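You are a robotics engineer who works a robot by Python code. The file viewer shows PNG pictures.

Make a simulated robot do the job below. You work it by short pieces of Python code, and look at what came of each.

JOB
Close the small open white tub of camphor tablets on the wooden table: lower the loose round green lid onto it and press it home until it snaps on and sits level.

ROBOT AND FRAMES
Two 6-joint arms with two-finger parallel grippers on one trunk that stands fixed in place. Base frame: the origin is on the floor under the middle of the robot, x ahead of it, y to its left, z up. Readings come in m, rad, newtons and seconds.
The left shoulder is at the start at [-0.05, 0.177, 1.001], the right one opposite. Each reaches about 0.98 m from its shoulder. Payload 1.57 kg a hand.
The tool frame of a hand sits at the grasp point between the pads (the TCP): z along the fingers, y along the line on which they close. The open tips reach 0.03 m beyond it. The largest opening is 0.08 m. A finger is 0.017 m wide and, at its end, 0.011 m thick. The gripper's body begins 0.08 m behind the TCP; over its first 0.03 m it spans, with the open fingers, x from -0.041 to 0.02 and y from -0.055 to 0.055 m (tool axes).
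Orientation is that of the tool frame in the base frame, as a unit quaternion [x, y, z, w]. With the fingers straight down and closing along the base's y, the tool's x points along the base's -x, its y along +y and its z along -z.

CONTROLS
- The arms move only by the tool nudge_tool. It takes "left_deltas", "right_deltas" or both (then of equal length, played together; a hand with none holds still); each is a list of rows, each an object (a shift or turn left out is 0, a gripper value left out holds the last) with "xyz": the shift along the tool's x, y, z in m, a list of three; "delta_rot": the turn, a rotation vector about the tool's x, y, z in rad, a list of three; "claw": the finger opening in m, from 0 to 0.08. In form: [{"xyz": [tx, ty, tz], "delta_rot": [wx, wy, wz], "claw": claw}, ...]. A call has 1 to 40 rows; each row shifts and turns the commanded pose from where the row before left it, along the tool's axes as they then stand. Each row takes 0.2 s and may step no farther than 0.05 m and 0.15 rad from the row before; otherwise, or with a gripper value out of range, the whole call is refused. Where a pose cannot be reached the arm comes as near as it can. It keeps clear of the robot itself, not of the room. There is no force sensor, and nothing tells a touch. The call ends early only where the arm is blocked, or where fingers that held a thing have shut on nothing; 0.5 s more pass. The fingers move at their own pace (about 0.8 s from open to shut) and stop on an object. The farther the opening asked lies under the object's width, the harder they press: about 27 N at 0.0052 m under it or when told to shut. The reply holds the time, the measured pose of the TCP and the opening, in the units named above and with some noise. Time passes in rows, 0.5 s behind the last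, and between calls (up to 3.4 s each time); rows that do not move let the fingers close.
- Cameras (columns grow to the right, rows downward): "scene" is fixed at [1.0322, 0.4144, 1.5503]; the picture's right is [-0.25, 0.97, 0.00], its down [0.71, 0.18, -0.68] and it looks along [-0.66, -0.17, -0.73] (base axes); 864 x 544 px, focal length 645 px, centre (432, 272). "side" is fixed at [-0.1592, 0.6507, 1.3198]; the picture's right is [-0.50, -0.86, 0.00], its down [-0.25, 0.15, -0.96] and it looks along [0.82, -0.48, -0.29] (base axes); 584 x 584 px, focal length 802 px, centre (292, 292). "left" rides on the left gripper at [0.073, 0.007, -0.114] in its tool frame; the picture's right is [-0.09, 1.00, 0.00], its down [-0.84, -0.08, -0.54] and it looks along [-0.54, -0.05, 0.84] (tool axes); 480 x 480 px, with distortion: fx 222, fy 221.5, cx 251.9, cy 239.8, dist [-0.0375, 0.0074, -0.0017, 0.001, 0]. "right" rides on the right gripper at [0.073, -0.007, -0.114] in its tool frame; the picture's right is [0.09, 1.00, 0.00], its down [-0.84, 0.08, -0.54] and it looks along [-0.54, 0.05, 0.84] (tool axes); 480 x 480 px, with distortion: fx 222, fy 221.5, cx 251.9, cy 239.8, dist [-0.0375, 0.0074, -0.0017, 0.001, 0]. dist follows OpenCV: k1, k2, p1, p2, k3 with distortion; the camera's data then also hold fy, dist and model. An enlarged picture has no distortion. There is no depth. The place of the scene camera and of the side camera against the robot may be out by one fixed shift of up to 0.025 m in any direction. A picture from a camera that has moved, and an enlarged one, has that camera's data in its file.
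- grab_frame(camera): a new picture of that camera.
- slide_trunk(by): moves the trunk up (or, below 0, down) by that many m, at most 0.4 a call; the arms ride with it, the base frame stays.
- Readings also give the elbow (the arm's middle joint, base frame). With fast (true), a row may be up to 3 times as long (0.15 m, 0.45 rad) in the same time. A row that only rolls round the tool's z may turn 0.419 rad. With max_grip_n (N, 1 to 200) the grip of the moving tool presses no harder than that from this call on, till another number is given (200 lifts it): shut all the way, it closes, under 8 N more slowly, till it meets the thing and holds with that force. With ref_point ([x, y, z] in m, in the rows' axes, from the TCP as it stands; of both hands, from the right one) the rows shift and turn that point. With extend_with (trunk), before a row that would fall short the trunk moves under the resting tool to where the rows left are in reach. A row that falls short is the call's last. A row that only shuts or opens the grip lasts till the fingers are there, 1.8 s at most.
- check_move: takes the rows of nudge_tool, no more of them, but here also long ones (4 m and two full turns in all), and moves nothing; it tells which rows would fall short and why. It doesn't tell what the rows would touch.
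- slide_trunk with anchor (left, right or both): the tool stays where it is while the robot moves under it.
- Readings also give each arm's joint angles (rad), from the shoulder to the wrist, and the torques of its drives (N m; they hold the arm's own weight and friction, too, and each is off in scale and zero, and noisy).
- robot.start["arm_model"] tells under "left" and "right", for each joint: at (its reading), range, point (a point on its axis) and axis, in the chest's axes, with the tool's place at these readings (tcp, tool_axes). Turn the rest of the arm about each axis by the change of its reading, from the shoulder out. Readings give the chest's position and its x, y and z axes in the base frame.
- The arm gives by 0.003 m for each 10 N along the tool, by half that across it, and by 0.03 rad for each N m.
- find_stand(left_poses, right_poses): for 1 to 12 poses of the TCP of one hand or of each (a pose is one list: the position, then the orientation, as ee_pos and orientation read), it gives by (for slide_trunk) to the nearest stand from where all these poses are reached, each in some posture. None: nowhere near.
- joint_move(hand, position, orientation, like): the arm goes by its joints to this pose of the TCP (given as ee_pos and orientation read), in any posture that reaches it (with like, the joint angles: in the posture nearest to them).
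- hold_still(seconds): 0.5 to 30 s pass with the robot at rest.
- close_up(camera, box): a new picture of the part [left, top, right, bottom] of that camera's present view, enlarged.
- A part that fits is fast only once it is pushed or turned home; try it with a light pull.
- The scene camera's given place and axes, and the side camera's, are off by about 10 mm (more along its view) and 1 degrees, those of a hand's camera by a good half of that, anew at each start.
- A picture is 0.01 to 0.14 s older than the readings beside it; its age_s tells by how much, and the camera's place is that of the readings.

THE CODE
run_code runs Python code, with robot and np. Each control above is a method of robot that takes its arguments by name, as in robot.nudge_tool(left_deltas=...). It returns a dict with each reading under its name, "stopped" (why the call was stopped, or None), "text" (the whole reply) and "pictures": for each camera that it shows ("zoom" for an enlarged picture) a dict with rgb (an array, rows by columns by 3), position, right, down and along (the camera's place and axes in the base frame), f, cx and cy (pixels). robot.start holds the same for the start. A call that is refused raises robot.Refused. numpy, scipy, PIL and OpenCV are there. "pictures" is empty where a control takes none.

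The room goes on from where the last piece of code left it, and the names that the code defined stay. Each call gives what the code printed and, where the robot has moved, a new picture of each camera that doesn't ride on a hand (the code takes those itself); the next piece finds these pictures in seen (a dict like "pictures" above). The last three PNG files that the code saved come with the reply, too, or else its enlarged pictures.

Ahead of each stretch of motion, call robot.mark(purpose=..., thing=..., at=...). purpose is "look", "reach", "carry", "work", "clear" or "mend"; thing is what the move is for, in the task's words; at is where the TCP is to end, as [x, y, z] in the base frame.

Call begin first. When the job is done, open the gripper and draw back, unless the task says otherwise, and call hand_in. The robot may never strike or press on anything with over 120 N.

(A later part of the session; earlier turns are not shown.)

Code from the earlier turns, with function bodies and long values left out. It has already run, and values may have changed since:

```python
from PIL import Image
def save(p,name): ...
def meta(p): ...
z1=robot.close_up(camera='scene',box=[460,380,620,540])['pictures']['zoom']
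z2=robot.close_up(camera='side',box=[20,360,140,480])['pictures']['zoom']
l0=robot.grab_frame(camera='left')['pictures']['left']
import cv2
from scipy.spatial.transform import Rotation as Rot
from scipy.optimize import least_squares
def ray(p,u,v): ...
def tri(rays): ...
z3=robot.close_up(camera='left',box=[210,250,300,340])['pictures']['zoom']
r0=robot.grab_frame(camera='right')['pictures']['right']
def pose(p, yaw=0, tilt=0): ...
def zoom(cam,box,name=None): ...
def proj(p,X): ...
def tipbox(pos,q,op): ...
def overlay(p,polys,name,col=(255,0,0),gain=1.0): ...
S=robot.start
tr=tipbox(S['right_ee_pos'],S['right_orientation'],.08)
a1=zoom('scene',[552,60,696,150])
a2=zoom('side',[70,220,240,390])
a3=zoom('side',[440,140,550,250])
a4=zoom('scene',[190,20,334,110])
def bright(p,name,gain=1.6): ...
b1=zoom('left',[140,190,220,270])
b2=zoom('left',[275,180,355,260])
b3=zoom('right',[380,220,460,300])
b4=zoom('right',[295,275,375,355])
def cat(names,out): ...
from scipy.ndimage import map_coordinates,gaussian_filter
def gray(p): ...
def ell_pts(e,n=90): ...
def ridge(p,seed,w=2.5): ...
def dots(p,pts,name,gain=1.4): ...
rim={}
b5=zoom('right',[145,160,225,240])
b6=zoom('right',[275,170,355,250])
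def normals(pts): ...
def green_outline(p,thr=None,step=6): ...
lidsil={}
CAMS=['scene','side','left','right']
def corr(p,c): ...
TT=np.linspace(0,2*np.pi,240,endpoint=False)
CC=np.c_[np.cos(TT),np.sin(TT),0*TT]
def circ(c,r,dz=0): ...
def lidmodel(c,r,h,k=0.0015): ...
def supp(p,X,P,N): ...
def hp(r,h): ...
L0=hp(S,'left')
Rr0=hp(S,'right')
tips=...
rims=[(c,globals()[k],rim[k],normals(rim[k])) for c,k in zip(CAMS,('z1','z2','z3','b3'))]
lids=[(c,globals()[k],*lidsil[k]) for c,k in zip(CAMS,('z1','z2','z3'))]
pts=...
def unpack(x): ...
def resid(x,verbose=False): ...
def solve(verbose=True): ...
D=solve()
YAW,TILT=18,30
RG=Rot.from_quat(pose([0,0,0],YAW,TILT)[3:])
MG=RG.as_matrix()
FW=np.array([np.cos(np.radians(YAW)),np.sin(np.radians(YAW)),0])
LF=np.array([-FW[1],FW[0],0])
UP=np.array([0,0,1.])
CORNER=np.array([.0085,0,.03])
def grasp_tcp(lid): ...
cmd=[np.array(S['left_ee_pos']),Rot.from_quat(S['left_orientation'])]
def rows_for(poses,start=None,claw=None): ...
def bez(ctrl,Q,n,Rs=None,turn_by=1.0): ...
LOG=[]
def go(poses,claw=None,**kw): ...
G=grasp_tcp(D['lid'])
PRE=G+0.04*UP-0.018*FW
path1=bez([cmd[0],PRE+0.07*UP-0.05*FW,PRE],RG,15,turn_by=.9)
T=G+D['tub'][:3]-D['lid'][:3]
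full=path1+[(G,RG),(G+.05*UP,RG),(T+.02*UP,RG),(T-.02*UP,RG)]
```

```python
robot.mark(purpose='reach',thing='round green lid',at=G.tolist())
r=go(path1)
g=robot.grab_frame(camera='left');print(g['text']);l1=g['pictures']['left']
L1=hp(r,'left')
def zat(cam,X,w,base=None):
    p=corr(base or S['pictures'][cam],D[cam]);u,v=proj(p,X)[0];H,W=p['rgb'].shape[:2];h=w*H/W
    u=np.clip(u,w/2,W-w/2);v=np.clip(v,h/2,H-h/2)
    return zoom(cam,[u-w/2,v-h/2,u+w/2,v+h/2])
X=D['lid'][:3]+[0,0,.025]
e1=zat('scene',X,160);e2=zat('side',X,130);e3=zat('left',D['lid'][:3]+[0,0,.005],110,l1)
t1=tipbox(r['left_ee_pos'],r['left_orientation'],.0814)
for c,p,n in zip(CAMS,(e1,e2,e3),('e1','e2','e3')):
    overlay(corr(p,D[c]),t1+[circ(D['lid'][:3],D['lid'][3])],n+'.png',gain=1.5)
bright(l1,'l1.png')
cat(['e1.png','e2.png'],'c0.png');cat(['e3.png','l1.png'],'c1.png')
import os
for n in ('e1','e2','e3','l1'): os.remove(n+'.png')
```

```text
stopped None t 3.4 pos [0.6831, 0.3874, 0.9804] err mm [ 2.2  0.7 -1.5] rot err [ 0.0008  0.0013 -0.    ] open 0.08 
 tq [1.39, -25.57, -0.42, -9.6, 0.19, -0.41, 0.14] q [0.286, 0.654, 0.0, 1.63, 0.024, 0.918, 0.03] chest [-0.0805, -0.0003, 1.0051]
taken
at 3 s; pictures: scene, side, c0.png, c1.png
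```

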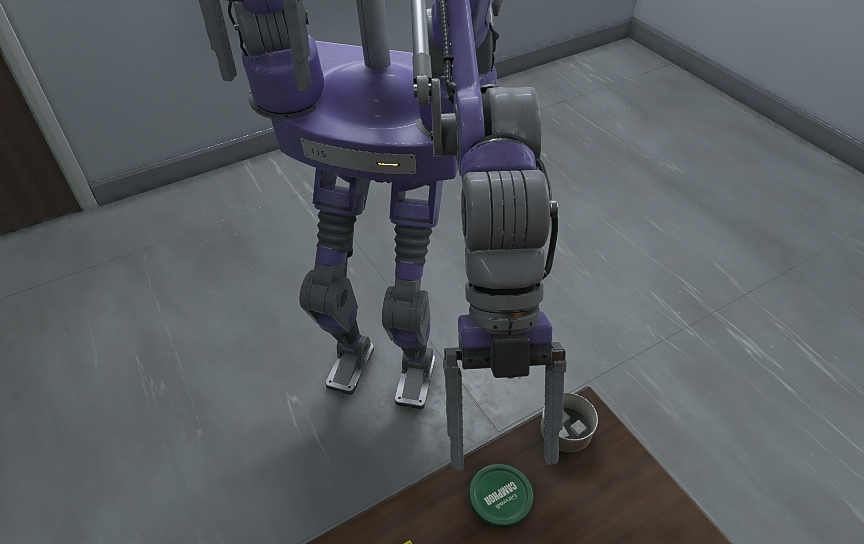

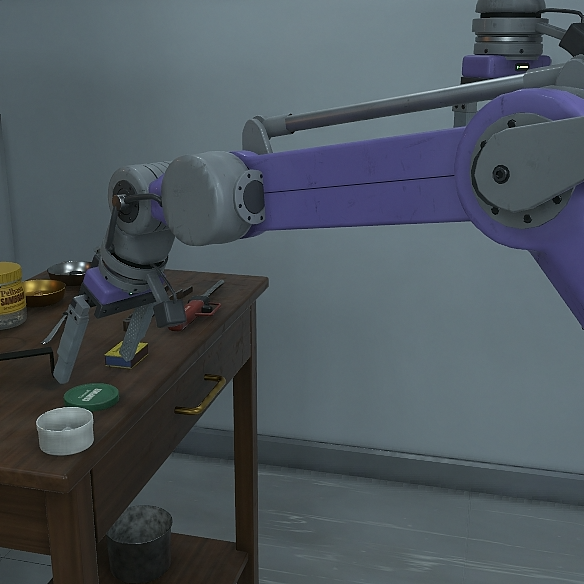

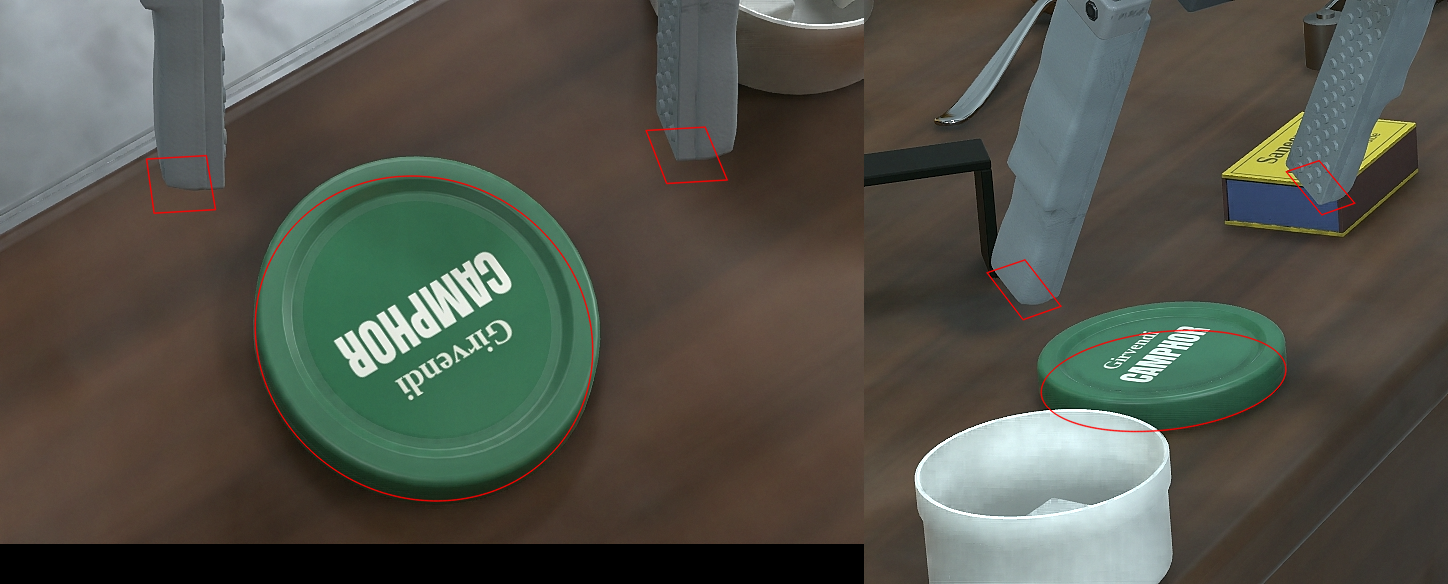

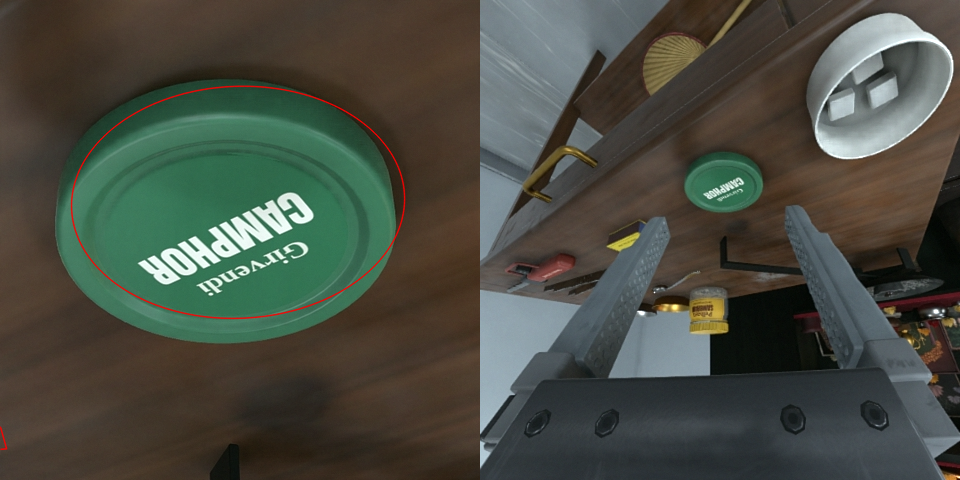

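```python
print(g.keys())
print(meta(l1));print(meta(e3))
l1=robot.grab_frame(camera='left')['pictures']['left'];print(meta(l1))
M0=np.c_[l0['right'],l0['down'],l0['along']]
CT=L0[1].T@(np.array(l0['position'])-L0[0]);CR=L0[1].T@M0;print(CT)
def tcp_from_cam(p,op=.08):
    R=np.c_[p['right'],p['down'],p['along']]@CR.T
    R=Rot.from_matrix(R).as_matrix()
    return (np.array(p['position'])-R@CT,R,op)
print(tcp_from_cam(l1)[0],cmd[0])
c=robot.check_move(left_deltas=[{'xyz':[0,0,0]}]);print({k:v for k,v in c.items() if k!='pictures'})
e1=zat('scene',X+[0,0,.01],144);e2=zat('side',X+[0,0,.01],98);e3=zat('left',D['lid'][:3]+[0,0,.005],100,l1);e4=zoom('left',[315,5,480,170])
bright(e1,'t1.png');bright(e2,'t2.png');bright(e3,'t3.png',1.2);bright(e4,'t4.png',1.0)
cat(['t1.png'],'c0.png');cat(['t2.png'],'c1.png');cat(['t4.png','t3.png'],'c2.png')
```

```text
dict_keys(['stopped', 'text', 'taken', 'pictures'])
{'position': [0.5661, 0.356, 1.0441], 'right': [-0.2303, 0.9721, 0.0448], 'down': [0.4559, 0.067, 0.8875], 'along': [0.8597, 0.2248, -0.4586], 'f': 222.0, 'cx': 251.9, 'cy': 239.8, 'fy': 221.5, 'dist': [-0.0375, 0.0074, -0.0017, 0.001, 0.0], 'model': 'radial', 'age_s': 0.132}
{'position': [0.5661, 0.356, 1.0441], 'right': [-0.2303, 0.9721, 0.0448], 'down': [0.4559, 0.067, 0.8875], 'along': [0.8597, 0.2248, -0.4586], 'f': 957.5, 'cx': 261.9, 'cy': 461.4, 'age_s': 0.132}
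{'position': [0.5661, 0.356, 1.0441], 'right': [-0.2303, 0.9721, 0.0448], 'down': [0.4559, 0.067, 0.8875], 'along': [0.8597, 0.2248, -0.4586], 'f': 222.0, 'cx': 251.9, 'cy': 239.8, 'fy': 221.5, 'dist': [-0.0375, 0.0074, -0.0017, 0.001, 0.0], 'model': 'radial', 'age_s': 0.132}
[ 0.07232686  0.007      -0.11335557]
[0.68165267 0.38588376 0.98177664] [0.68089417 0.38668865 0.98185367]
{'stopped': None, 'text': 'every row is in reach', 'every row is in reach': ''}
at 3 s; pictures: scene, side, c0.png, c1.png, c2.png
```

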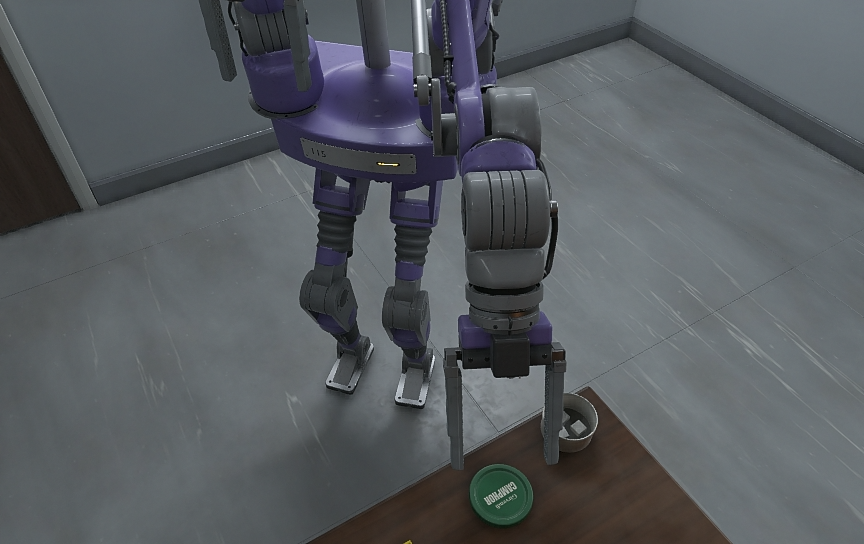

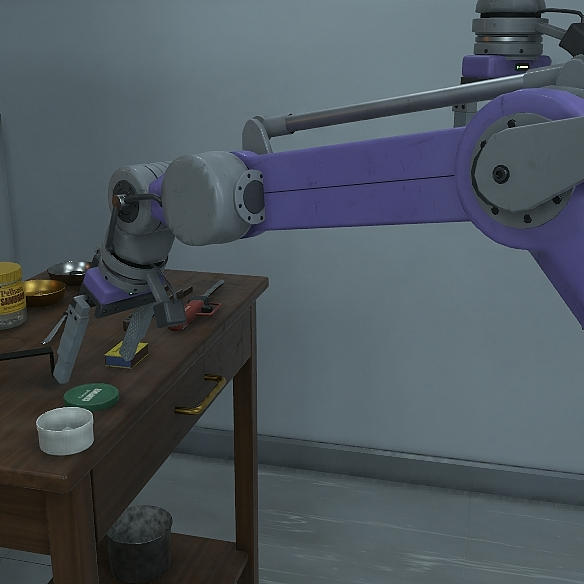

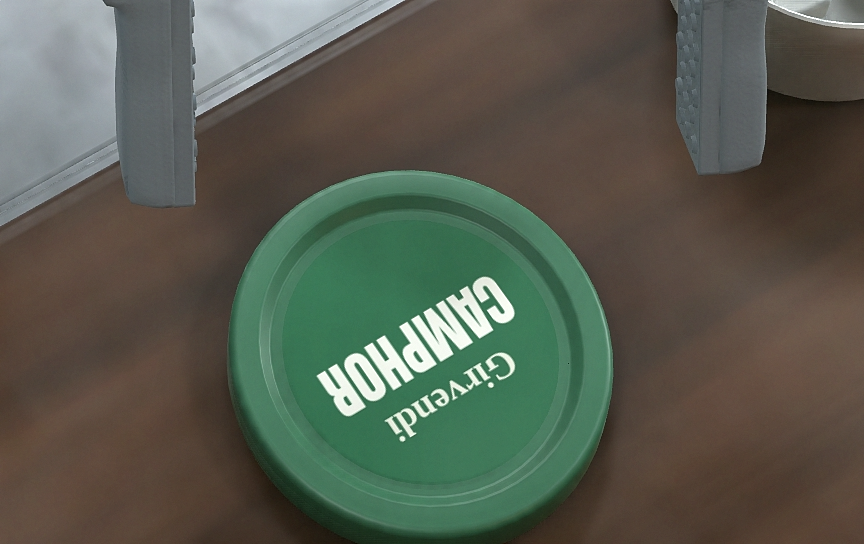

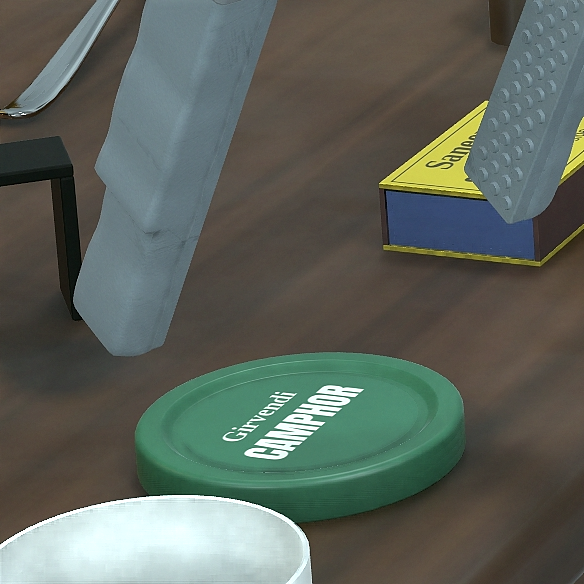

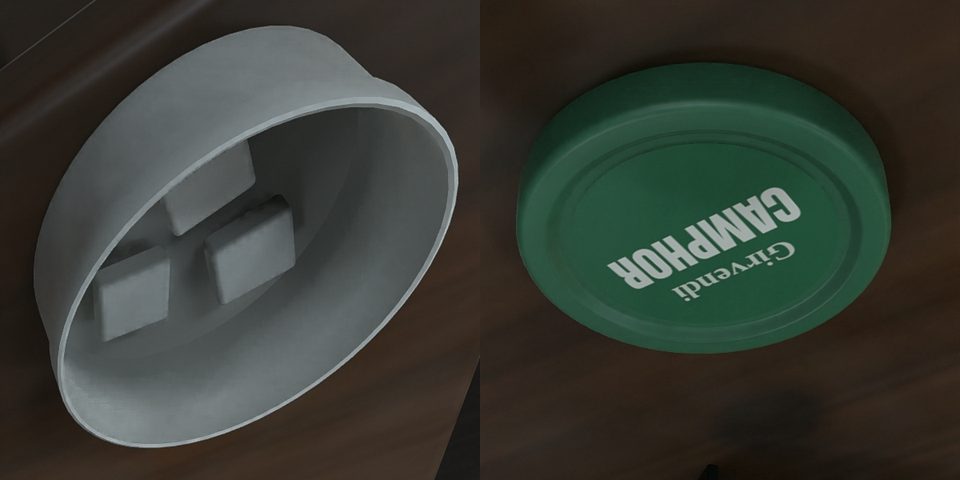

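```python
rim['e4']=ridge(e4,[(61,370),(95,272),(165,190),(250,133),(370,101),(430,122),(453,175),(405,295),(300,390),(150,445),(80,425)],4)
lidsil['e3']=green_outline(e3,0.1)
# generic fit: hand poses are unknowns with priors, hand cameras ride on them
MOUNT={'left':(CT,CR),'right':(Rr0[1].T@(np.array(r0['position'])-Rr0[0]),Rr0[1].T@np.c_[r0['right'],r0['down'],r0['along']])}
HP={'L0':L0,'R0':Rr0,'L1':tcp_from_cam(l1)}
tips2=[(c,p,'L0' if h is L0 else 'R0',sy,sx,uv) for c,p,h,sy,sx,uv in tips]+[
('scene',e1,'L1',-1,-1,(196,206)),('scene',e1,'L1',1,-1,(698,174)),('scene',e1,'L1',1,1,(676,119)),
('side',e2,'L1',1,1,(164,345)),('side',e2,'L1',-1,1,(508,224)),('side',e2,'L1',-1,-1,(464,170))]
rims2=[(c,p,{'left':'L0','right':'R0'}.get(c),P,N) for c,p,P,N in rims]+[('left',e4,'L1',rim['e4'],normals(rim['e4']))]
lids2=[(c,p,{'left':'L0','right':'R0'}.get(c),P,N) for c,p,P,N in lids]+[('left',e3,'L1',*lidsil['e3'])]
pts2={k:[(c,p,{'left':'L0','right':'R0'}.get(c),uv) for c,p,uv in ob] for k,ob in pts.items()}
def layout():
    L={c:np.zeros(6) for c in CAMS};L['fing']=np.zeros(3);L['tub']=D['tub'];L['lid']=D['lid']
    for k in pts2:L[k]=D[k]
    for k in HP:L[k]=np.zeros(6)
    return L
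def hand(d,k):
    t,R,op=HP[k];return t+d[k][3:],Rot.from_rotvec(d[k][:3]).as_matrix()@R,op
def camera(d,c,p,k=None):
    if c in MOUNT and k is not None:
        t,R,_=hand(d,k);p=dict(p);p['position']=t+R@MOUNT[c][0];p['right'],p['down'],p['along']=(R@MOUNT[c][1]).T
    return corr(p,d[c])
def fit(sp=.0012,sr=.002,verbose=True):
    L=layout();ks=list(L);ix=np.cumsum([0]+[len(L[k]) for k in ks])
    un=lambda x:{k:x[ix[i]:ix[i+1]] for i,k in enumerate(ks)}
    def res(x,v=False):
        d=un(x);out=[];msg=[]
        def add(n,r,s):
            out.append(np.ravel(r/s))
            if v: msg.append('%s %.1f'%(n,np.sqrt(np.mean(r**2))))
        for c in CAMS: out.append(d[c]/(np.array([.012]*3+[.015]*3) if c in CAMS[:2] else np.array([.008]*3+[.006]*3)))
        for k in HP: out.append(d[k]/np.array([sr]*3+[sp]*3))
        out.append(d['fing']/[.001,.001,.0007])
        for c,p,k,sy,sx,uv in tips2:
            t,R,op=hand(d,k)
            add('tip '+c+k,proj(camera(d,c,p,k),t+R@np.array([sx*(.0085+d['fing'][0]),sy*(op/2+.001+d['fing'][1]),.03+d['fing'][2]]))[0]-uv,1.5)
        for c,p,k,P,N in rims2: add('rim '+c,supp(camera(d,c,p,k),circ(d['tub'][:3],d['tub'][3]),P,N),2.)
        for c,p,k,P,N in lids2: add('lid '+c,supp(camera(d,c,p,k),lidmodel(d['lid'][:3],*d['lid'][3:]),P,N),4.)
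        for n,ob in pts2.items():
            for c,p,k,uv in ob: add(n+' '+c,proj(camera(d,c,p,k),d[n])[0]-uv,1.5)
        if v: print('; '.join(msg))
        return np.concatenate(out)
    s=least_squares(res,np.concatenate([L[k] for k in ks]),x_scale=.001,loss='soft_l1',f_scale=2)
    res(s.x,verbose);d=un(s.x);sd=un(np.sqrt(np.diag(np.linalg.inv(s.jac.T@s.jac))))
    for k in d:
        if k not in pts2: print(k,np.round(d[k],4),np.round(sd[k],4))
    return d
D2=fit()
t,R,_=hand(D2,'L1');print('hand',t,'to grasp',grasp_tcp(D2['lid'])-t,'planned',G-PRE)
D3=fit(.003,.006,False)
t,R,_=hand(D3,'L1');print('hand',t,'to grasp',grasp_tcp(D3['lid'])-t)
```

```text
tip sceneL0 0.5; tip sceneL0 0.5; tip sceneR0 0.8; tip sceneR0 0.3; tip sceneR0 0.4; tip sideL0 0.3; tip sideL0 0.2; tip sideL0 0.6; tip sideR0 0.2; tip sideR0 0.5; tip sideR0 0.3; tip leftL0 0.6; tip leftL0 1.1; tip leftL0 0.2; tip leftL0 0.6; tip rightR0 0.3; tip rightR0 0.3; tip rightR0 0.1; tip rightR0 0.3; tip sceneL1 0.7; tip sceneL1 0.8; tip sceneL1 0.7; tip sideL1 1.3; tip sideL1 0.7; tip sideL1 0.6; rim scene 0.4; rim side 0.3; rim left 0.3; rim right 0.4; rim left 0.6; lid scene 1.0; lid side 0.4; lid left 0.4; lid left 0.5; mbA side 0.1; mbA left 0.2; mbB side 0.4; mbB left 0.5; mbB right 1.0; mbC side 0.1; mbC right 0.1; mbD side 0.7; mbD right 0.7
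scene [ 0.0107  0.0005  0.0016 -0.0101 -0.0181  0.0268] [0.0042 0.0026 0.0016 0.002  0.0032 0.0022]
side [-0.0015  0.0107 -0.0041  0.0136  0.0016 -0.0055] [0.0016 0.0017 0.0016 0.0015 0.0016 0.0024]
left [ 0.0071 -0.004   0.0016  0.0047 -0.0037  0.0075] [0.0022 0.002  0.0016 0.0004 0.0005 0.0007]
right [-0.0033  0.0015  0.0026  0.0035  0.0069  0.0102] [0.0028 0.0022 0.0016 0.0004 0.0006 0.0008]
fing [-0.0004 -0.0002 -0.0001] [0.0001 0.0001 0.0007]
tub [0.6155 0.4502 0.9376 0.0284] [0.0009 0.0009 0.0011 0.0001]
lid [0.7087 0.3938 0.9086 0.0319 0.0091] [0.001  0.0009 0.0012 0.0001 0.0003]
L0 [ 0.0004 -0.0005 -0.0001  0.0008  0.0001 -0.0007] [0.0017 0.0017 0.0016 0.0009 0.0009 0.0008]
R0 [ 0.0002  0.0001  0.0003 -0.0006 -0.0009  0.0002] [0.0017 0.0019 0.0017 0.0009 0.0011 0.0008]
L1 [-0.0009  0.0005  0.0001  0.0001  0.001   0.0006] [0.0016 0.0017 0.0016 0.001  0.0009 0.0009]
hand [0.68172862 0.38686315 0.98236519] to grasp [ 0.017314    0.00377669 -0.04221058] planned [ 0.01711902  0.00556231 -0.04      ]
scene [ 0.0096  0.      0.0012 -0.0096 -0.0183  0.0239] [0.0044 0.0033 0.0027 0.003  0.0037 0.0048]
side [-0.001   0.01   -0.0036  0.0139  0.0018 -0.0082] [0.0019 0.0031 0.0021 0.003  0.0023 0.0051]
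left [ 0.0061 -0.0034  0.0018  0.0046 -0.0038  0.007 ] [0.004  0.0026 0.0018 0.0004 0.0007 0.0011]
right [-0.0039  0.001   0.0026  0.0036  0.0069  0.0097] [0.0048 0.0029 0.0018 0.0005 0.0008 0.0011]
fing [-0.0003 -0.0001 -0.0001] [0.0001 0.0003 0.0007]
tub [0.6164 0.4512 0.9373 0.0285] [0.002  0.0021 0.0021 0.0002]
lid [0.71   0.3945 0.9082 0.0321 0.0091] [0.0023 0.0021 0.0023 0.0002 0.0003]
L0 [ 0.0009 -0.0002 -0.0002  0.0006  0.0008 -0.0006] [0.003  0.0039 0.0035 0.002  0.002  0.0018]
R0 [ 0.001   0.      0.001  -0.0005 -0.0017  0.0003] [0.003  0.0046 0.0035 0.002  0.0024 0.0019]
L1 [-0.0024  0.0018  0.0007  0.0013  0.0018  0.0004] [0.0028 0.0038 0.0034 0.0023 0.002  0.002 ]
hand [0.68296771 0.3876703  0.9821616 ] to grasp [ 0.01734937  0.00374351 -0.04242776]
at 3 s; pictures: none, as the robot has not moved
```

```python
D.update(D2)
G=np.array([0.6986,0.3906,0.9398])
robot.mark(purpose='reach',thing='round green lid',at=G.tolist())
r=go(bez([cmd[0],G+0.012*UP,G],RG,7))
l2=robot.grab_frame(camera='left')['pictures']['left'];HP['L2']=tcp_from_cam(l2);print(HP['L2'][0])
X=D['lid'][:3]+[0,0,.008]
f1=zat('scene',X,144);f2=zat('side',X,104);f3=zat('left',X,170,l2)
bright(f1,'c0.png');bright(f2,'c1.png');bright(f3,'c2.png')
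```

```text
stopped None t 5.0 pos [0.6998, 0.3919, 0.9398] err mm [1.2 1.3 0. ] rot err [ 0.0016 -0.0007  0.0018] open 0.08 
 tq [2.09, -26.68, -0.58, -9.84, 0.15, -0.33, 0.15] q [0.283, 0.747, 0.0, 1.689, 0.021, 0.918, 0.033] chest [-0.0805, -0.0003, 1.0051]
[0.69741539 0.38994808 0.94053842]
at 5 s; pictures: scene, side, c0.png, c1.png, c2.png
```

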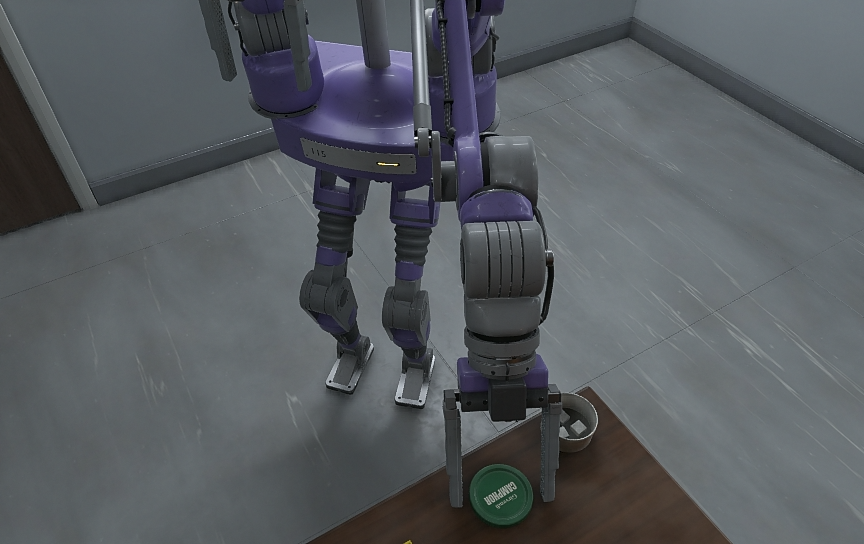

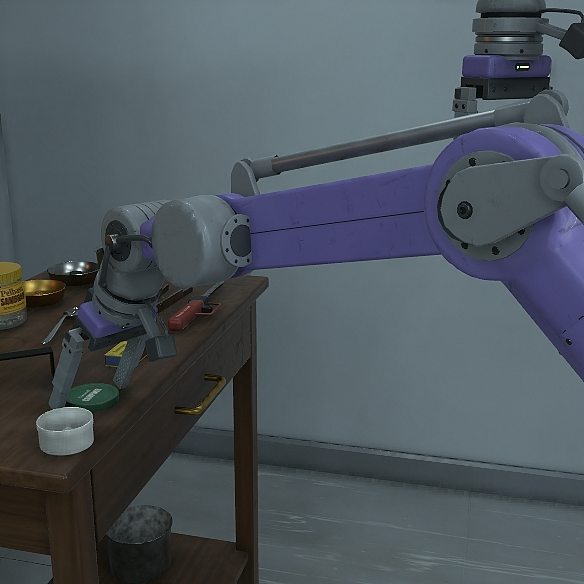

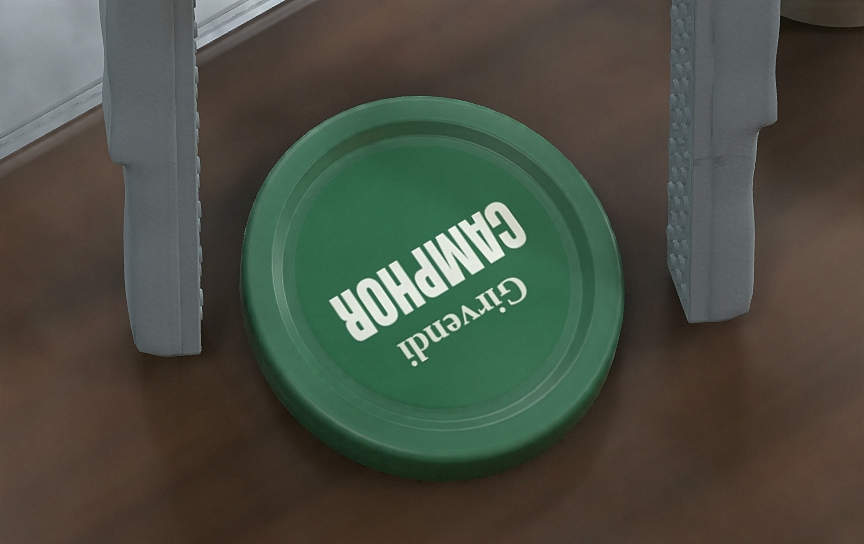

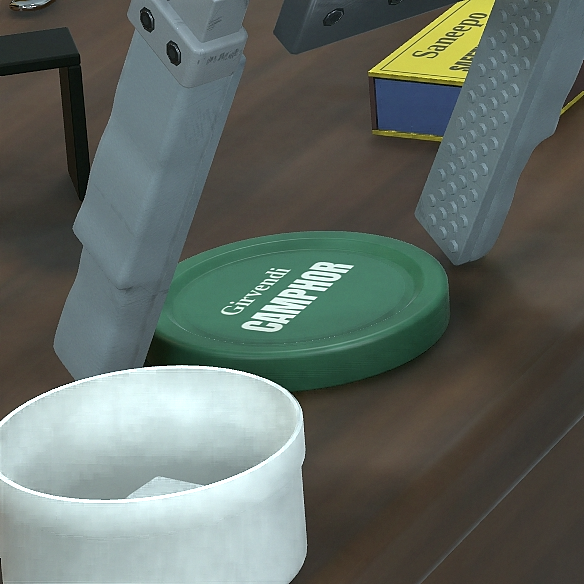

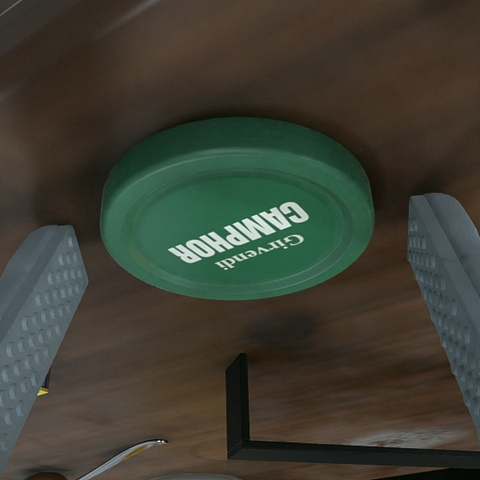

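```python
tips2+=[('scene',f1,'L2',-1,-1,(202,354)),('scene',f1,'L2',1,-1,(688,323)),('scene',f1,'L2',1,1,(667,267)),
('side',f2,'L2',-1,1,(455,266)),('side',f2,'L2',-1,-1,(415,215))]
lids2+=[('left',f3,'L2',*green_outline(f3,.1))]
D2=fit(.0015,.003)
t,R,_=hand(D2,'L2');dd=grasp_tcp(D2['lid'])-t;print('hand',t,'to grasp fw,lf,up',dd@FW,dd@LF,dd[2])
```

```text
tip sceneL0 0.5; tip sceneL0 0.5; tip sceneR0 0.8; tip sceneR0 0.2; tip sceneR0 0.4; tip sideL0 0.3; tip sideL0 0.3; tip sideL0 0.6; tip sideR0 0.2; tip sideR0 0.5; tip sideR0 0.4; tip leftL0 0.6; tip leftL0 1.3; tip leftL0 0.3; tip leftL0 0.5; tip rightR0 0.2; tip rightR0 0.2; tip rightR0 0.1; tip rightR0 0.2; tip sceneL1 0.7; tip sceneL1 0.8; tip sceneL1 0.6; tip sideL1 1.3; tip sideL1 0.8; tip sideL1 0.5; tip sceneL2 0.4; tip sceneL2 0.8; tip sceneL2 1.7; tip sideL2 0.3; tip sideL2 1.1; rim scene 0.4; rim side 0.3; rim left 0.3; rim right 0.4; rim left 0.6; lid scene 1.0; lid side 0.4; lid left 0.4; lid left 0.5; lid left 0.4; mbA side 0.2; mbA left 0.2; mbB side 0.5; mbB left 0.5; mbB right 1.0; mbC side 0.1; mbC right 0.1; mbD side 0.6; mbD right 0.7
scene [ 0.0113  0.0007  0.0012 -0.0102 -0.0182  0.0283] [0.0038 0.0026 0.0017 0.002  0.003  0.0023]
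side [-0.0015  0.0101 -0.0044  0.0144  0.0016 -0.0043] [0.0016 0.0018 0.0017 0.0017 0.0017 0.0026]
left [ 0.0072 -0.0041  0.0015  0.0047 -0.0037  0.0078] [0.0026 0.0022 0.0017 0.0004 0.0006 0.0007]
right [-0.0032  0.0014  0.0025  0.0035  0.0068  0.0105] [0.0033 0.0024 0.0017 0.0004 0.0006 0.0008]
fing [-0.0004 -0.0003 -0.    ] [0.0001 0.0001 0.0007]
tub [0.6147 0.4498 0.9379 0.0284] [0.0009 0.0009 0.0011 0.0001]
lid [0.7078 0.3934 0.909  0.0319 0.009 ] [0.001  0.0009 0.0012 0.0001 0.0002]
L0 [ 0.0006 -0.0006  0.0001  0.0005 -0.0005 -0.0007] [0.0022 0.0023 0.0021 0.0011 0.001  0.0009]
R0 [ 0.0004  0.0001  0.0008 -0.0007 -0.0008  0.0001] [0.0022 0.0028 0.0021 0.001  0.0012 0.001 ]
L1 [-0.0015  0.001   0.0006 -0.0007  0.0006  0.0009] [0.0021 0.0022 0.002  0.001  0.0009 0.0009]
L2 [-0.0002 -0.0009 -0.0016  0.0014  0.0009 -0.0002] [0.0026 0.0028 0.0025 0.001  0.0009 0.0009]
hand [0.69882446 0.39081646 0.94032023] to grasp fw,lf,up -0.0007782806101043594 -0.0003153841232134204 0.00019058809271732535
at 5 s; pictures: none, as the robot has not moved
```

```python
D.update(D2)
robot.mark(purpose='reach',thing='round green lid',at=G.tolist())
r=go([(cmd[0],cmd[1])],claw=0.054)
l3=robot.grab_frame(camera='left')['pictures']['left'];print(tcp_from_cam(l3)[0])
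g1=zat('scene',X,144);g2=zat('side',X,104);g3=zat('left',X,170,l3)
bright(g1,'c0.png');bright(g2,'c1.png');bright(g3,'c2.png')
T=G+D['tub'][:3]-D['lid'][:3];HOV=T+0.010*UP
path2=bez([G,G+.065*UP,HOV+.04*UP,HOV],RG,13)
for p,_ in path2:
    c=p-G+D['lid'][:3];print(np.round([np.linalg.norm((c-D['tub'][:3])[:2])-.061,np.linalg.norm((c+.04*LF-D['tub'][:3])[:2])-.045,c[2]-D['tub'][2]],3))
```

```text
stopped None t 5.8 pos [0.6999, 0.3919, 0.9399] err mm [1.3 1.3 0.1] rot err [ 0.0016 -0.0007  0.0018] open 0.0652 
 tq [1.96, -26.7, -0.08, -9.95, 0.16, -0.32, 0.15] q [0.283, 0.749, 0.0, 1.688, 0.021, 0.918, 0.033] chest [-0.0805, -0.0003, 1.0051]
[0.69750617 0.38984795 0.94052128]
[ 0.048  0.038 -0.027]
[ 0.047  0.037 -0.02 ]
[ 0.044  0.035 -0.01 ]
[0.038 0.028 0.002]
[0.027 0.018 0.014]
[0.012 0.005 0.023]
[-0.006 -0.009  0.03 ]
[-0.023 -0.018  0.032]
[-0.039 -0.017  0.031]
[-0.052 -0.011  0.026]
[-0.059 -0.006  0.018]
[-0.061 -0.005  0.012]
[-0.061 -0.005  0.01 ]
at 6 s; pictures: scene, side, c0.png, c1.png, c2.png
```

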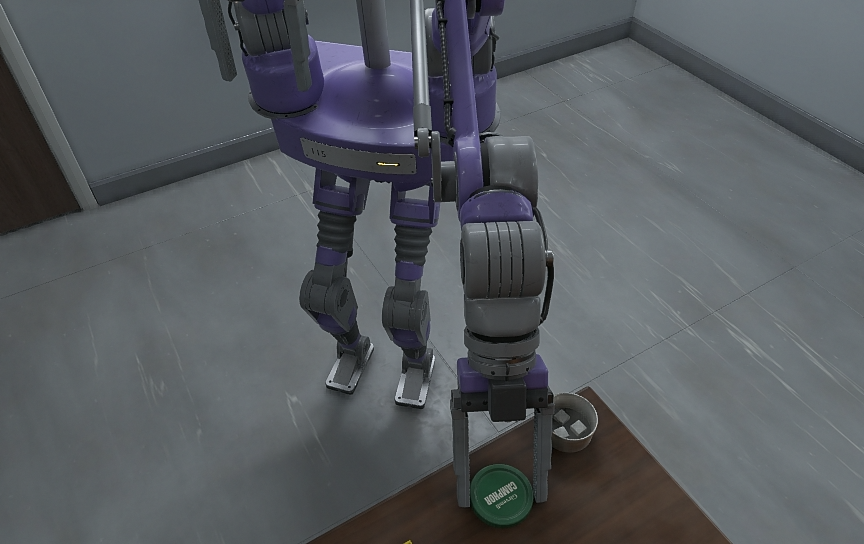

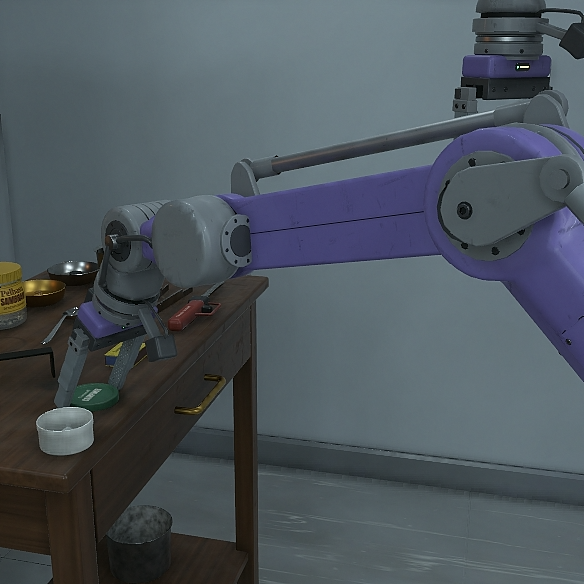

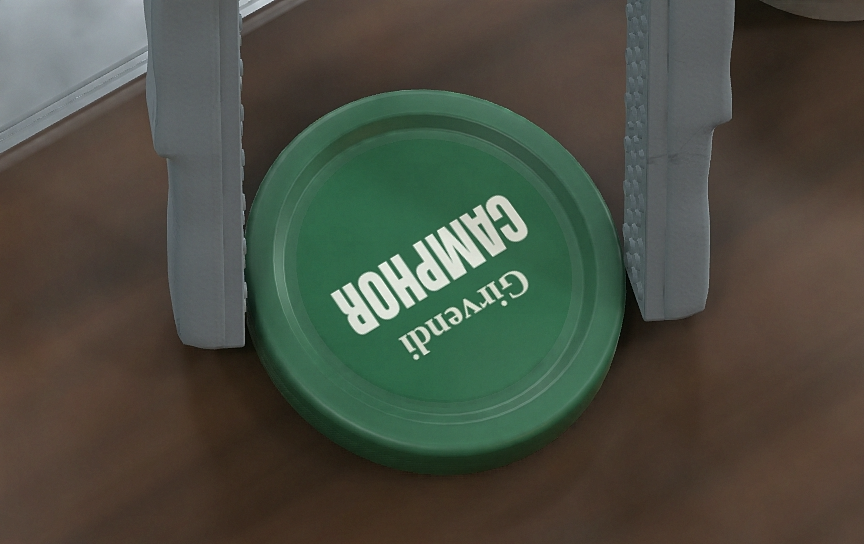

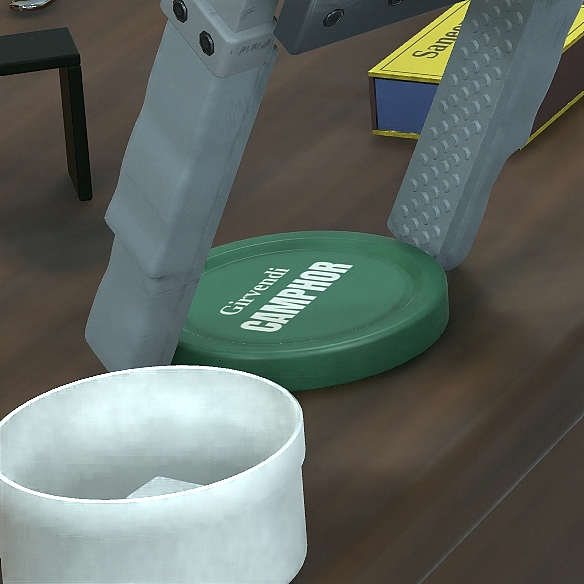

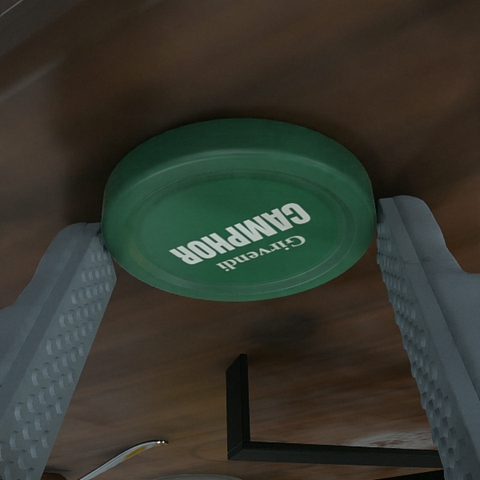

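```python
robot.mark(purpose='carry',thing='round green lid',at=T.tolist())
r=go(path2)
l4=robot.grab_frame(camera='left')['pictures']['left'];print(tcp_from_cam(l4)[0])
XT=D['tub'][:3].copy()
def views(tag=None):
    l=robot.grab_frame(camera='left')['pictures']['left']
    v=(zat('scene',XT,160),zat('side',XT-[0,0,.003],98),zoom('left',[165,115,335,285]))
    bright(v[0],'c0.png');bright(v[1],'c1.png',1.3);bright(v[2],'c2.png',1.3)
    return v
V1=views()
```

```text
stopped None t 8.9 pos [0.6073, 0.4484, 0.9788] err mm [1.8 1.5 0.1] rot err [ 0.0016 -0.0007  0.0018] open 0.0652 
 tq [2.65, -22.69, -0.17, -9.54, 0.26, -0.28, 0.17] q [0.424, 0.501, 0.0, 1.765, 0.127, 0.929, -0.143] chest [-0.0805, -0.0003, 1.0051]
[0.60516113 0.44643637 0.97856576]
at 9 s; pictures: scene, side, c0.png, c1.png, c2.png
```

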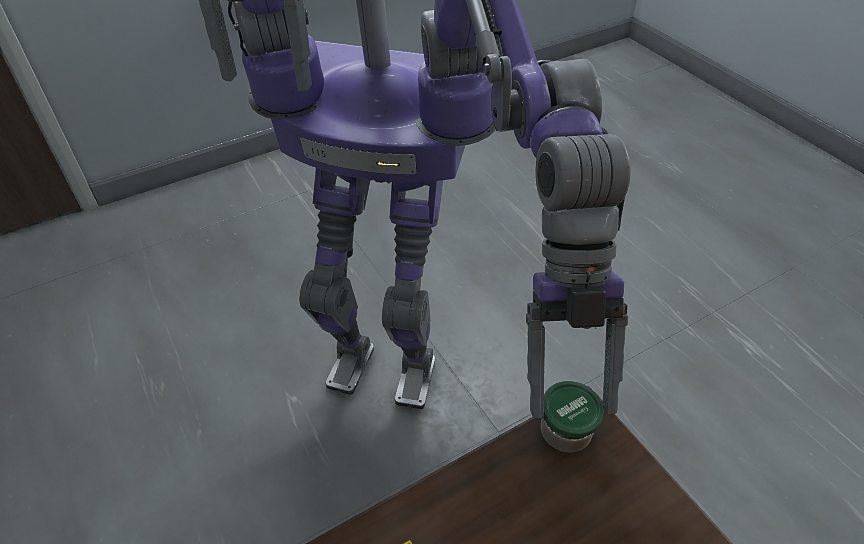

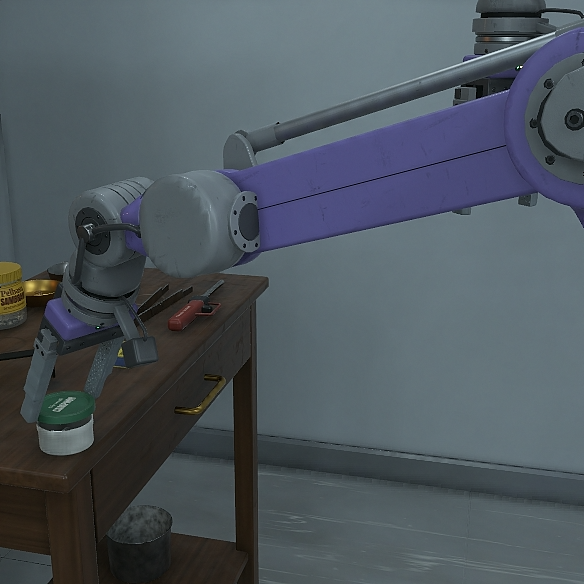

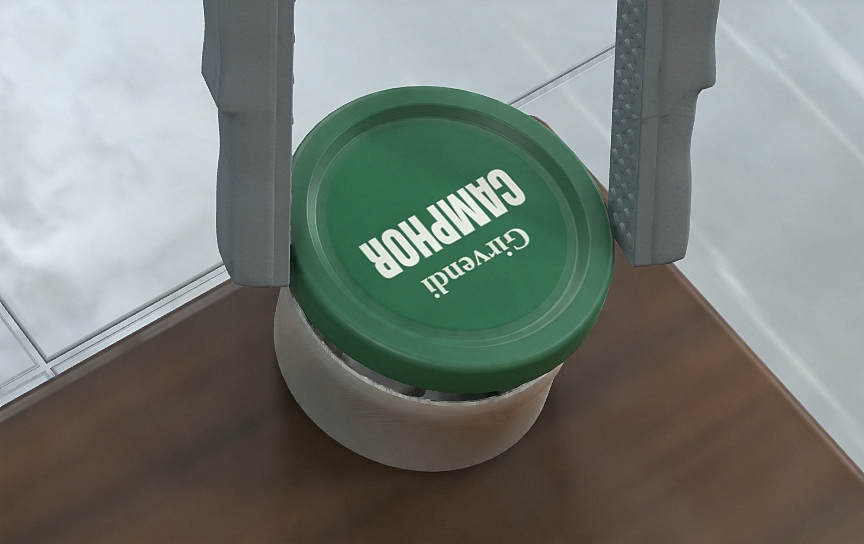

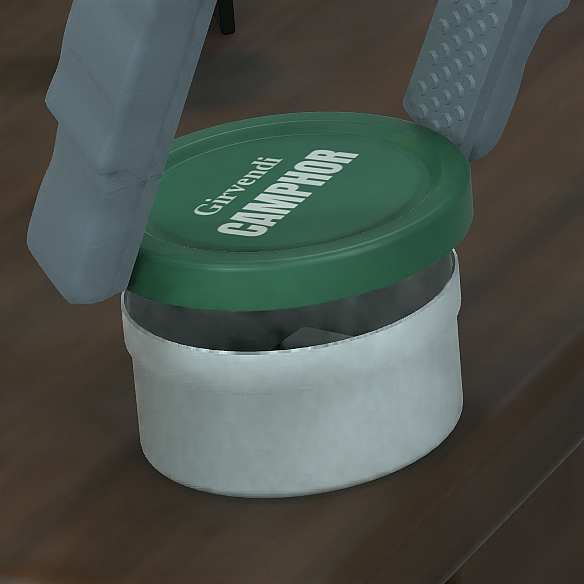

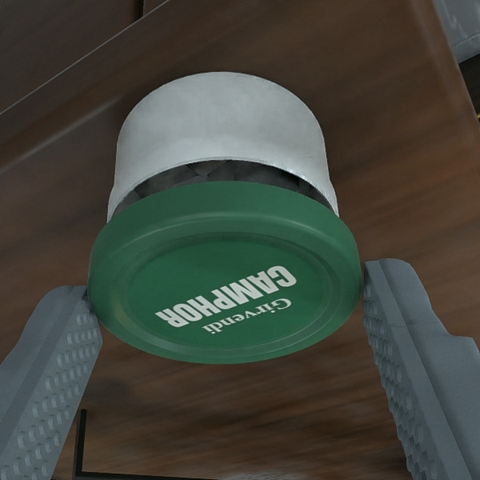

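```python
def lidpose(v,guess,show=True,name='c0.png'):
    obs=[(corr(p,D[c]),*green_outline(p,step=4)) for c,p in zip(CAMS[:2],v[:2])]
    m=lidmodel([0,0,0],*D['lid'][3:])
    mod=lambda x:Rot.from_rotvec(FW*x[3]+LF*x[4]).apply(m)+x[:3]
    f=lambda x:np.concatenate([supp(p,mod(x),P,N) for p,P,N in obs])
    x=np.r_[guess,0,0]
    for fs in (5,1.5,.7): x=least_squares(f,x,x_scale=[.001]*3+[.02]*2,loss='cauchy',f_scale=fs).x
    e=f(x);dd=x[:3]-D['tub'][:3]
    print('lid-rim mm fw %.2f lf %.2f up %.2f'%(dd@FW*1e3,dd@LF*1e3,dd[2]*1e3),'tilt deg',np.round(np.degrees(x[3:]),2),'med res %.2f inl %.2f'%(np.median(abs(e)),np.mean(abs(e)<1.5)))
    if show:
        for i,(p,P,N) in enumerate(obs): overlay(p,[mod(x)[:240],mod(x)[-240:],circ(D['tub'][:3],D['tub'][3])],'t%d.png'%i,gain=1.4)
        cat(['t0.png','t1.png'],name);os.remove('t0.png');os.remove('t1.png')
    return x
x=lidpose((z1,z2),D['lid'][:3],False);print(x[:3]-D['lid'][:3])
x=lidpose((f1,f2),D['lid'][:3],False);print(x[:3]-D['lid'][:3])
x=lidpose((g1,g2),D['lid'][:3],False);print(x[:3]-D['lid'][:3])
x1=lidpose(V1,XT+.01*UP)
```

```text
lid-rim mm fw 71.24 lf -82.51 up -28.97 tilt deg [ 0.2  -0.06] med res 0.41 inl 0.84
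[ 0.00017113 -0.00010991 -0.00001948]
lid-rim mm fw 71.24 lf -82.53 up -29.05 tilt deg [ 0.3  -0.06] med res 0.66 inl 0.64
[ 0.00017323 -0.00013057 -0.00009956]
lid-rim mm fw 71.25 lf -82.22 up -28.89 tilt deg [ 0.39 -0.16] med res 0.69 inl 0.64
[0.00008928 0.00016846 0.00005241]
lid-rim mm fw -0.13 lf 0.04 up 9.77 tilt deg [-0.09  0.03] med res 0.31 inl 0.75
at 9 s; pictures: c0.png
```

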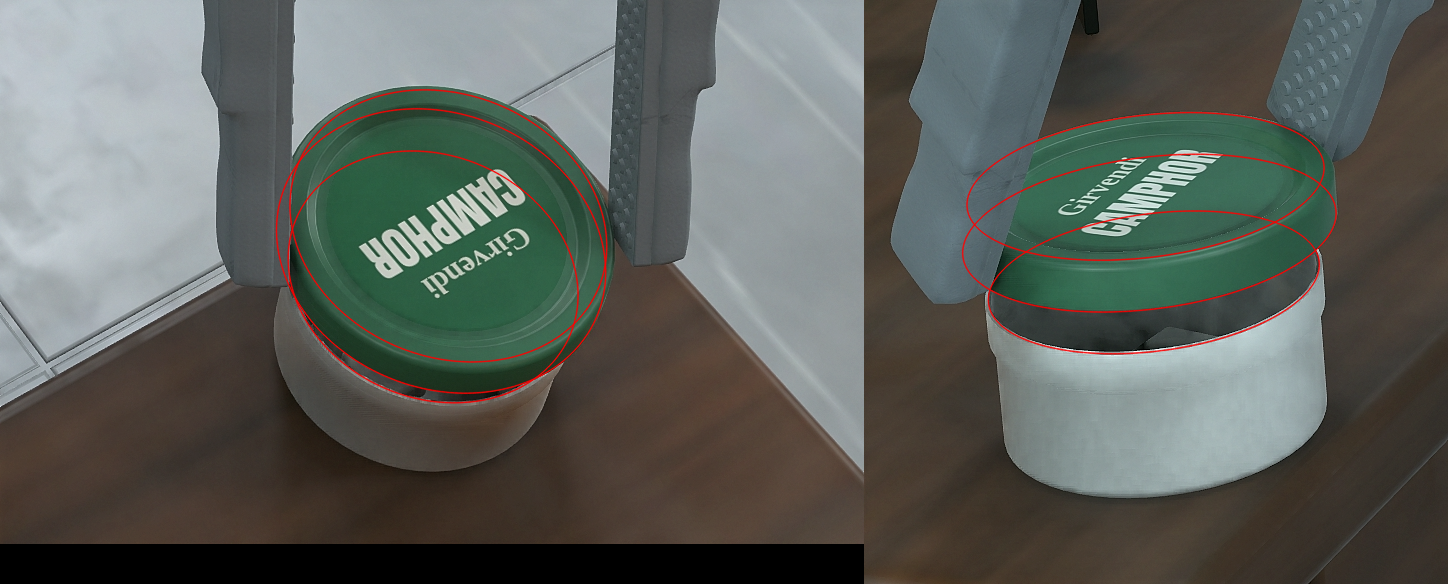

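```python
SET=HOV-0.0160*UP+0.0001*FW
robot.mark(purpose='carry',thing='round green lid',at=SET.tolist())
r=go(bez([cmd[0],SET],RG,7))
V2=views()
x2=lidpose(V2,XT-.005*UP,False)
print('commanded up',9.77+(cmd[0]-HOV)[2]*1e3)
```

```text
stopped None t 10.4 pos [0.6072, 0.4478, 0.9654] err mm [1.6 0.8 2.7] rot err [ 0.0019 -0.0026  0.0017] open 0.0652 
 tq [2.42, -22.62, -0.01, -8.42, 0.19, 0.01, 0.19] q [0.424, 0.515, 0.0, 1.805, 0.127, 0.927, -0.141] chest [-0.0807, -0.0005, 1.0052]
lid-rim mm fw -0.08 lf 0.26 up -4.44 tilt deg [0.02 0.02] med res 0.45 inl 0.74
commanded up -6.230000000000015
at 10 s; pictures: scene, side, c0.png, c1.png, c2.png
```

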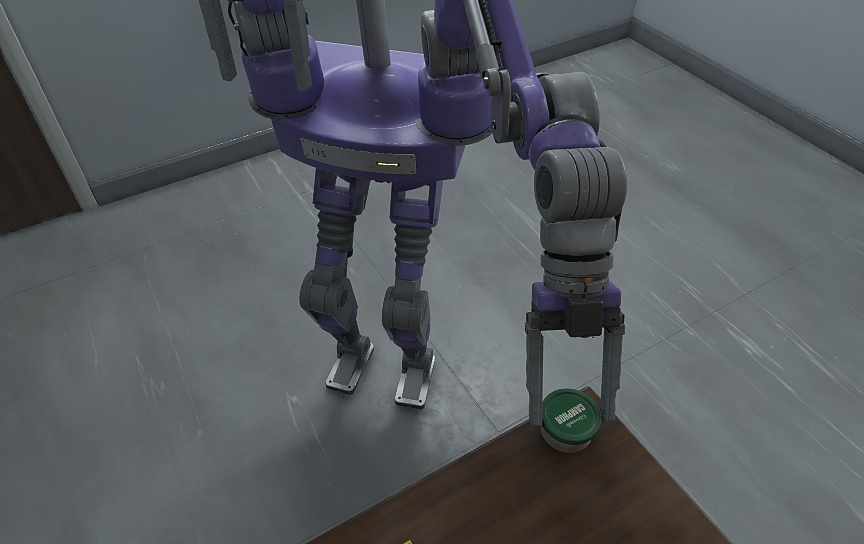

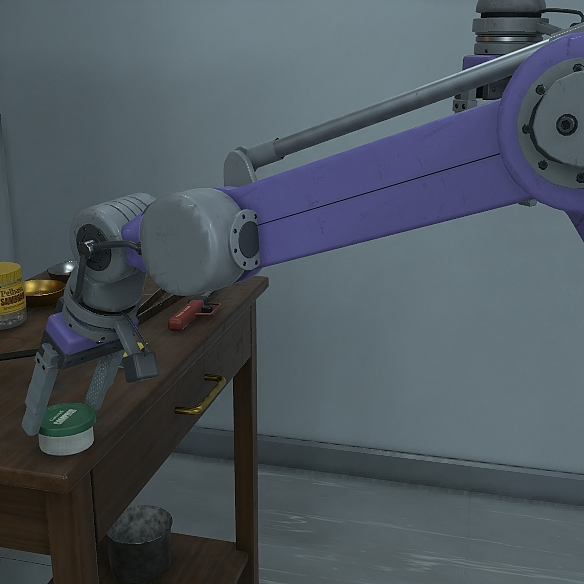

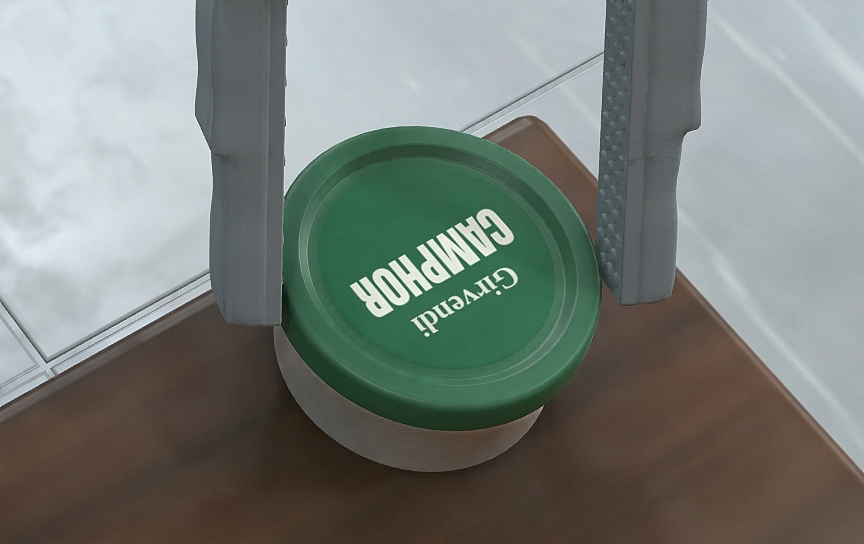

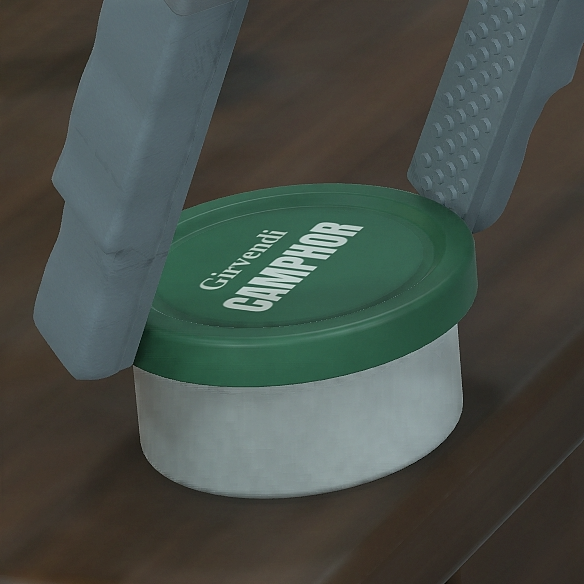

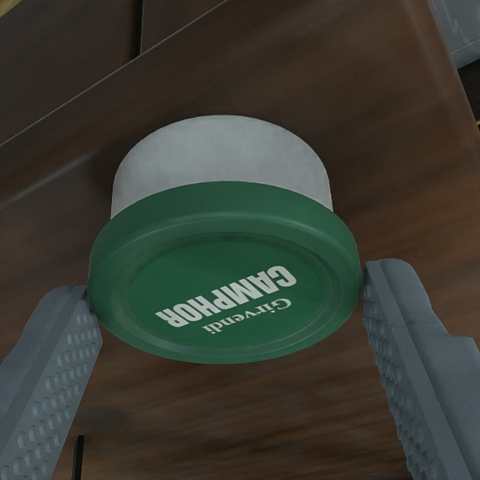

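```python
P1=SET-0.008*UP
robot.mark(purpose='work',thing='round green lid',at=(SET-.001*UP).tolist())
r=go(bez([cmd[0],P1],RG,5))
V3=views()
x3=lidpose(V3,XT-.006*UP,False)
print('commanded up',9.77+(cmd[0]-HOV)[2]*1e3,tcp_from_cam(V3[2])[0],tcp_from_cam(V2[2])[0])
```

```text
stopped None t 11.7 pos [0.6041, 0.4472, 0.962] err mm [-1.5  0.2  7.3] rot err [-0.0003 -0.0156  0.0017] open 0.0652 
 tq [1.19, -19.47, -0.08, -3.58, -0.09, 2.59, 0.2] q [0.424, 0.513, 0.0, 1.819, 0.129, 0.916, -0.141] chest [-0.0818, -0.0021, 1.0057]
lid-rim mm fw -0.92 lf -0.05 up -5.93 tilt deg [ 0.08 -0.35] med res 0.44 inl 0.76
commanded up -14.230000000000022 [0.60407052 0.44648884 0.96236835] [0.60518283 0.44605008 0.9645989 ]
at 12 s; pictures: scene, side, c0.png, c1.png, c2.png
```

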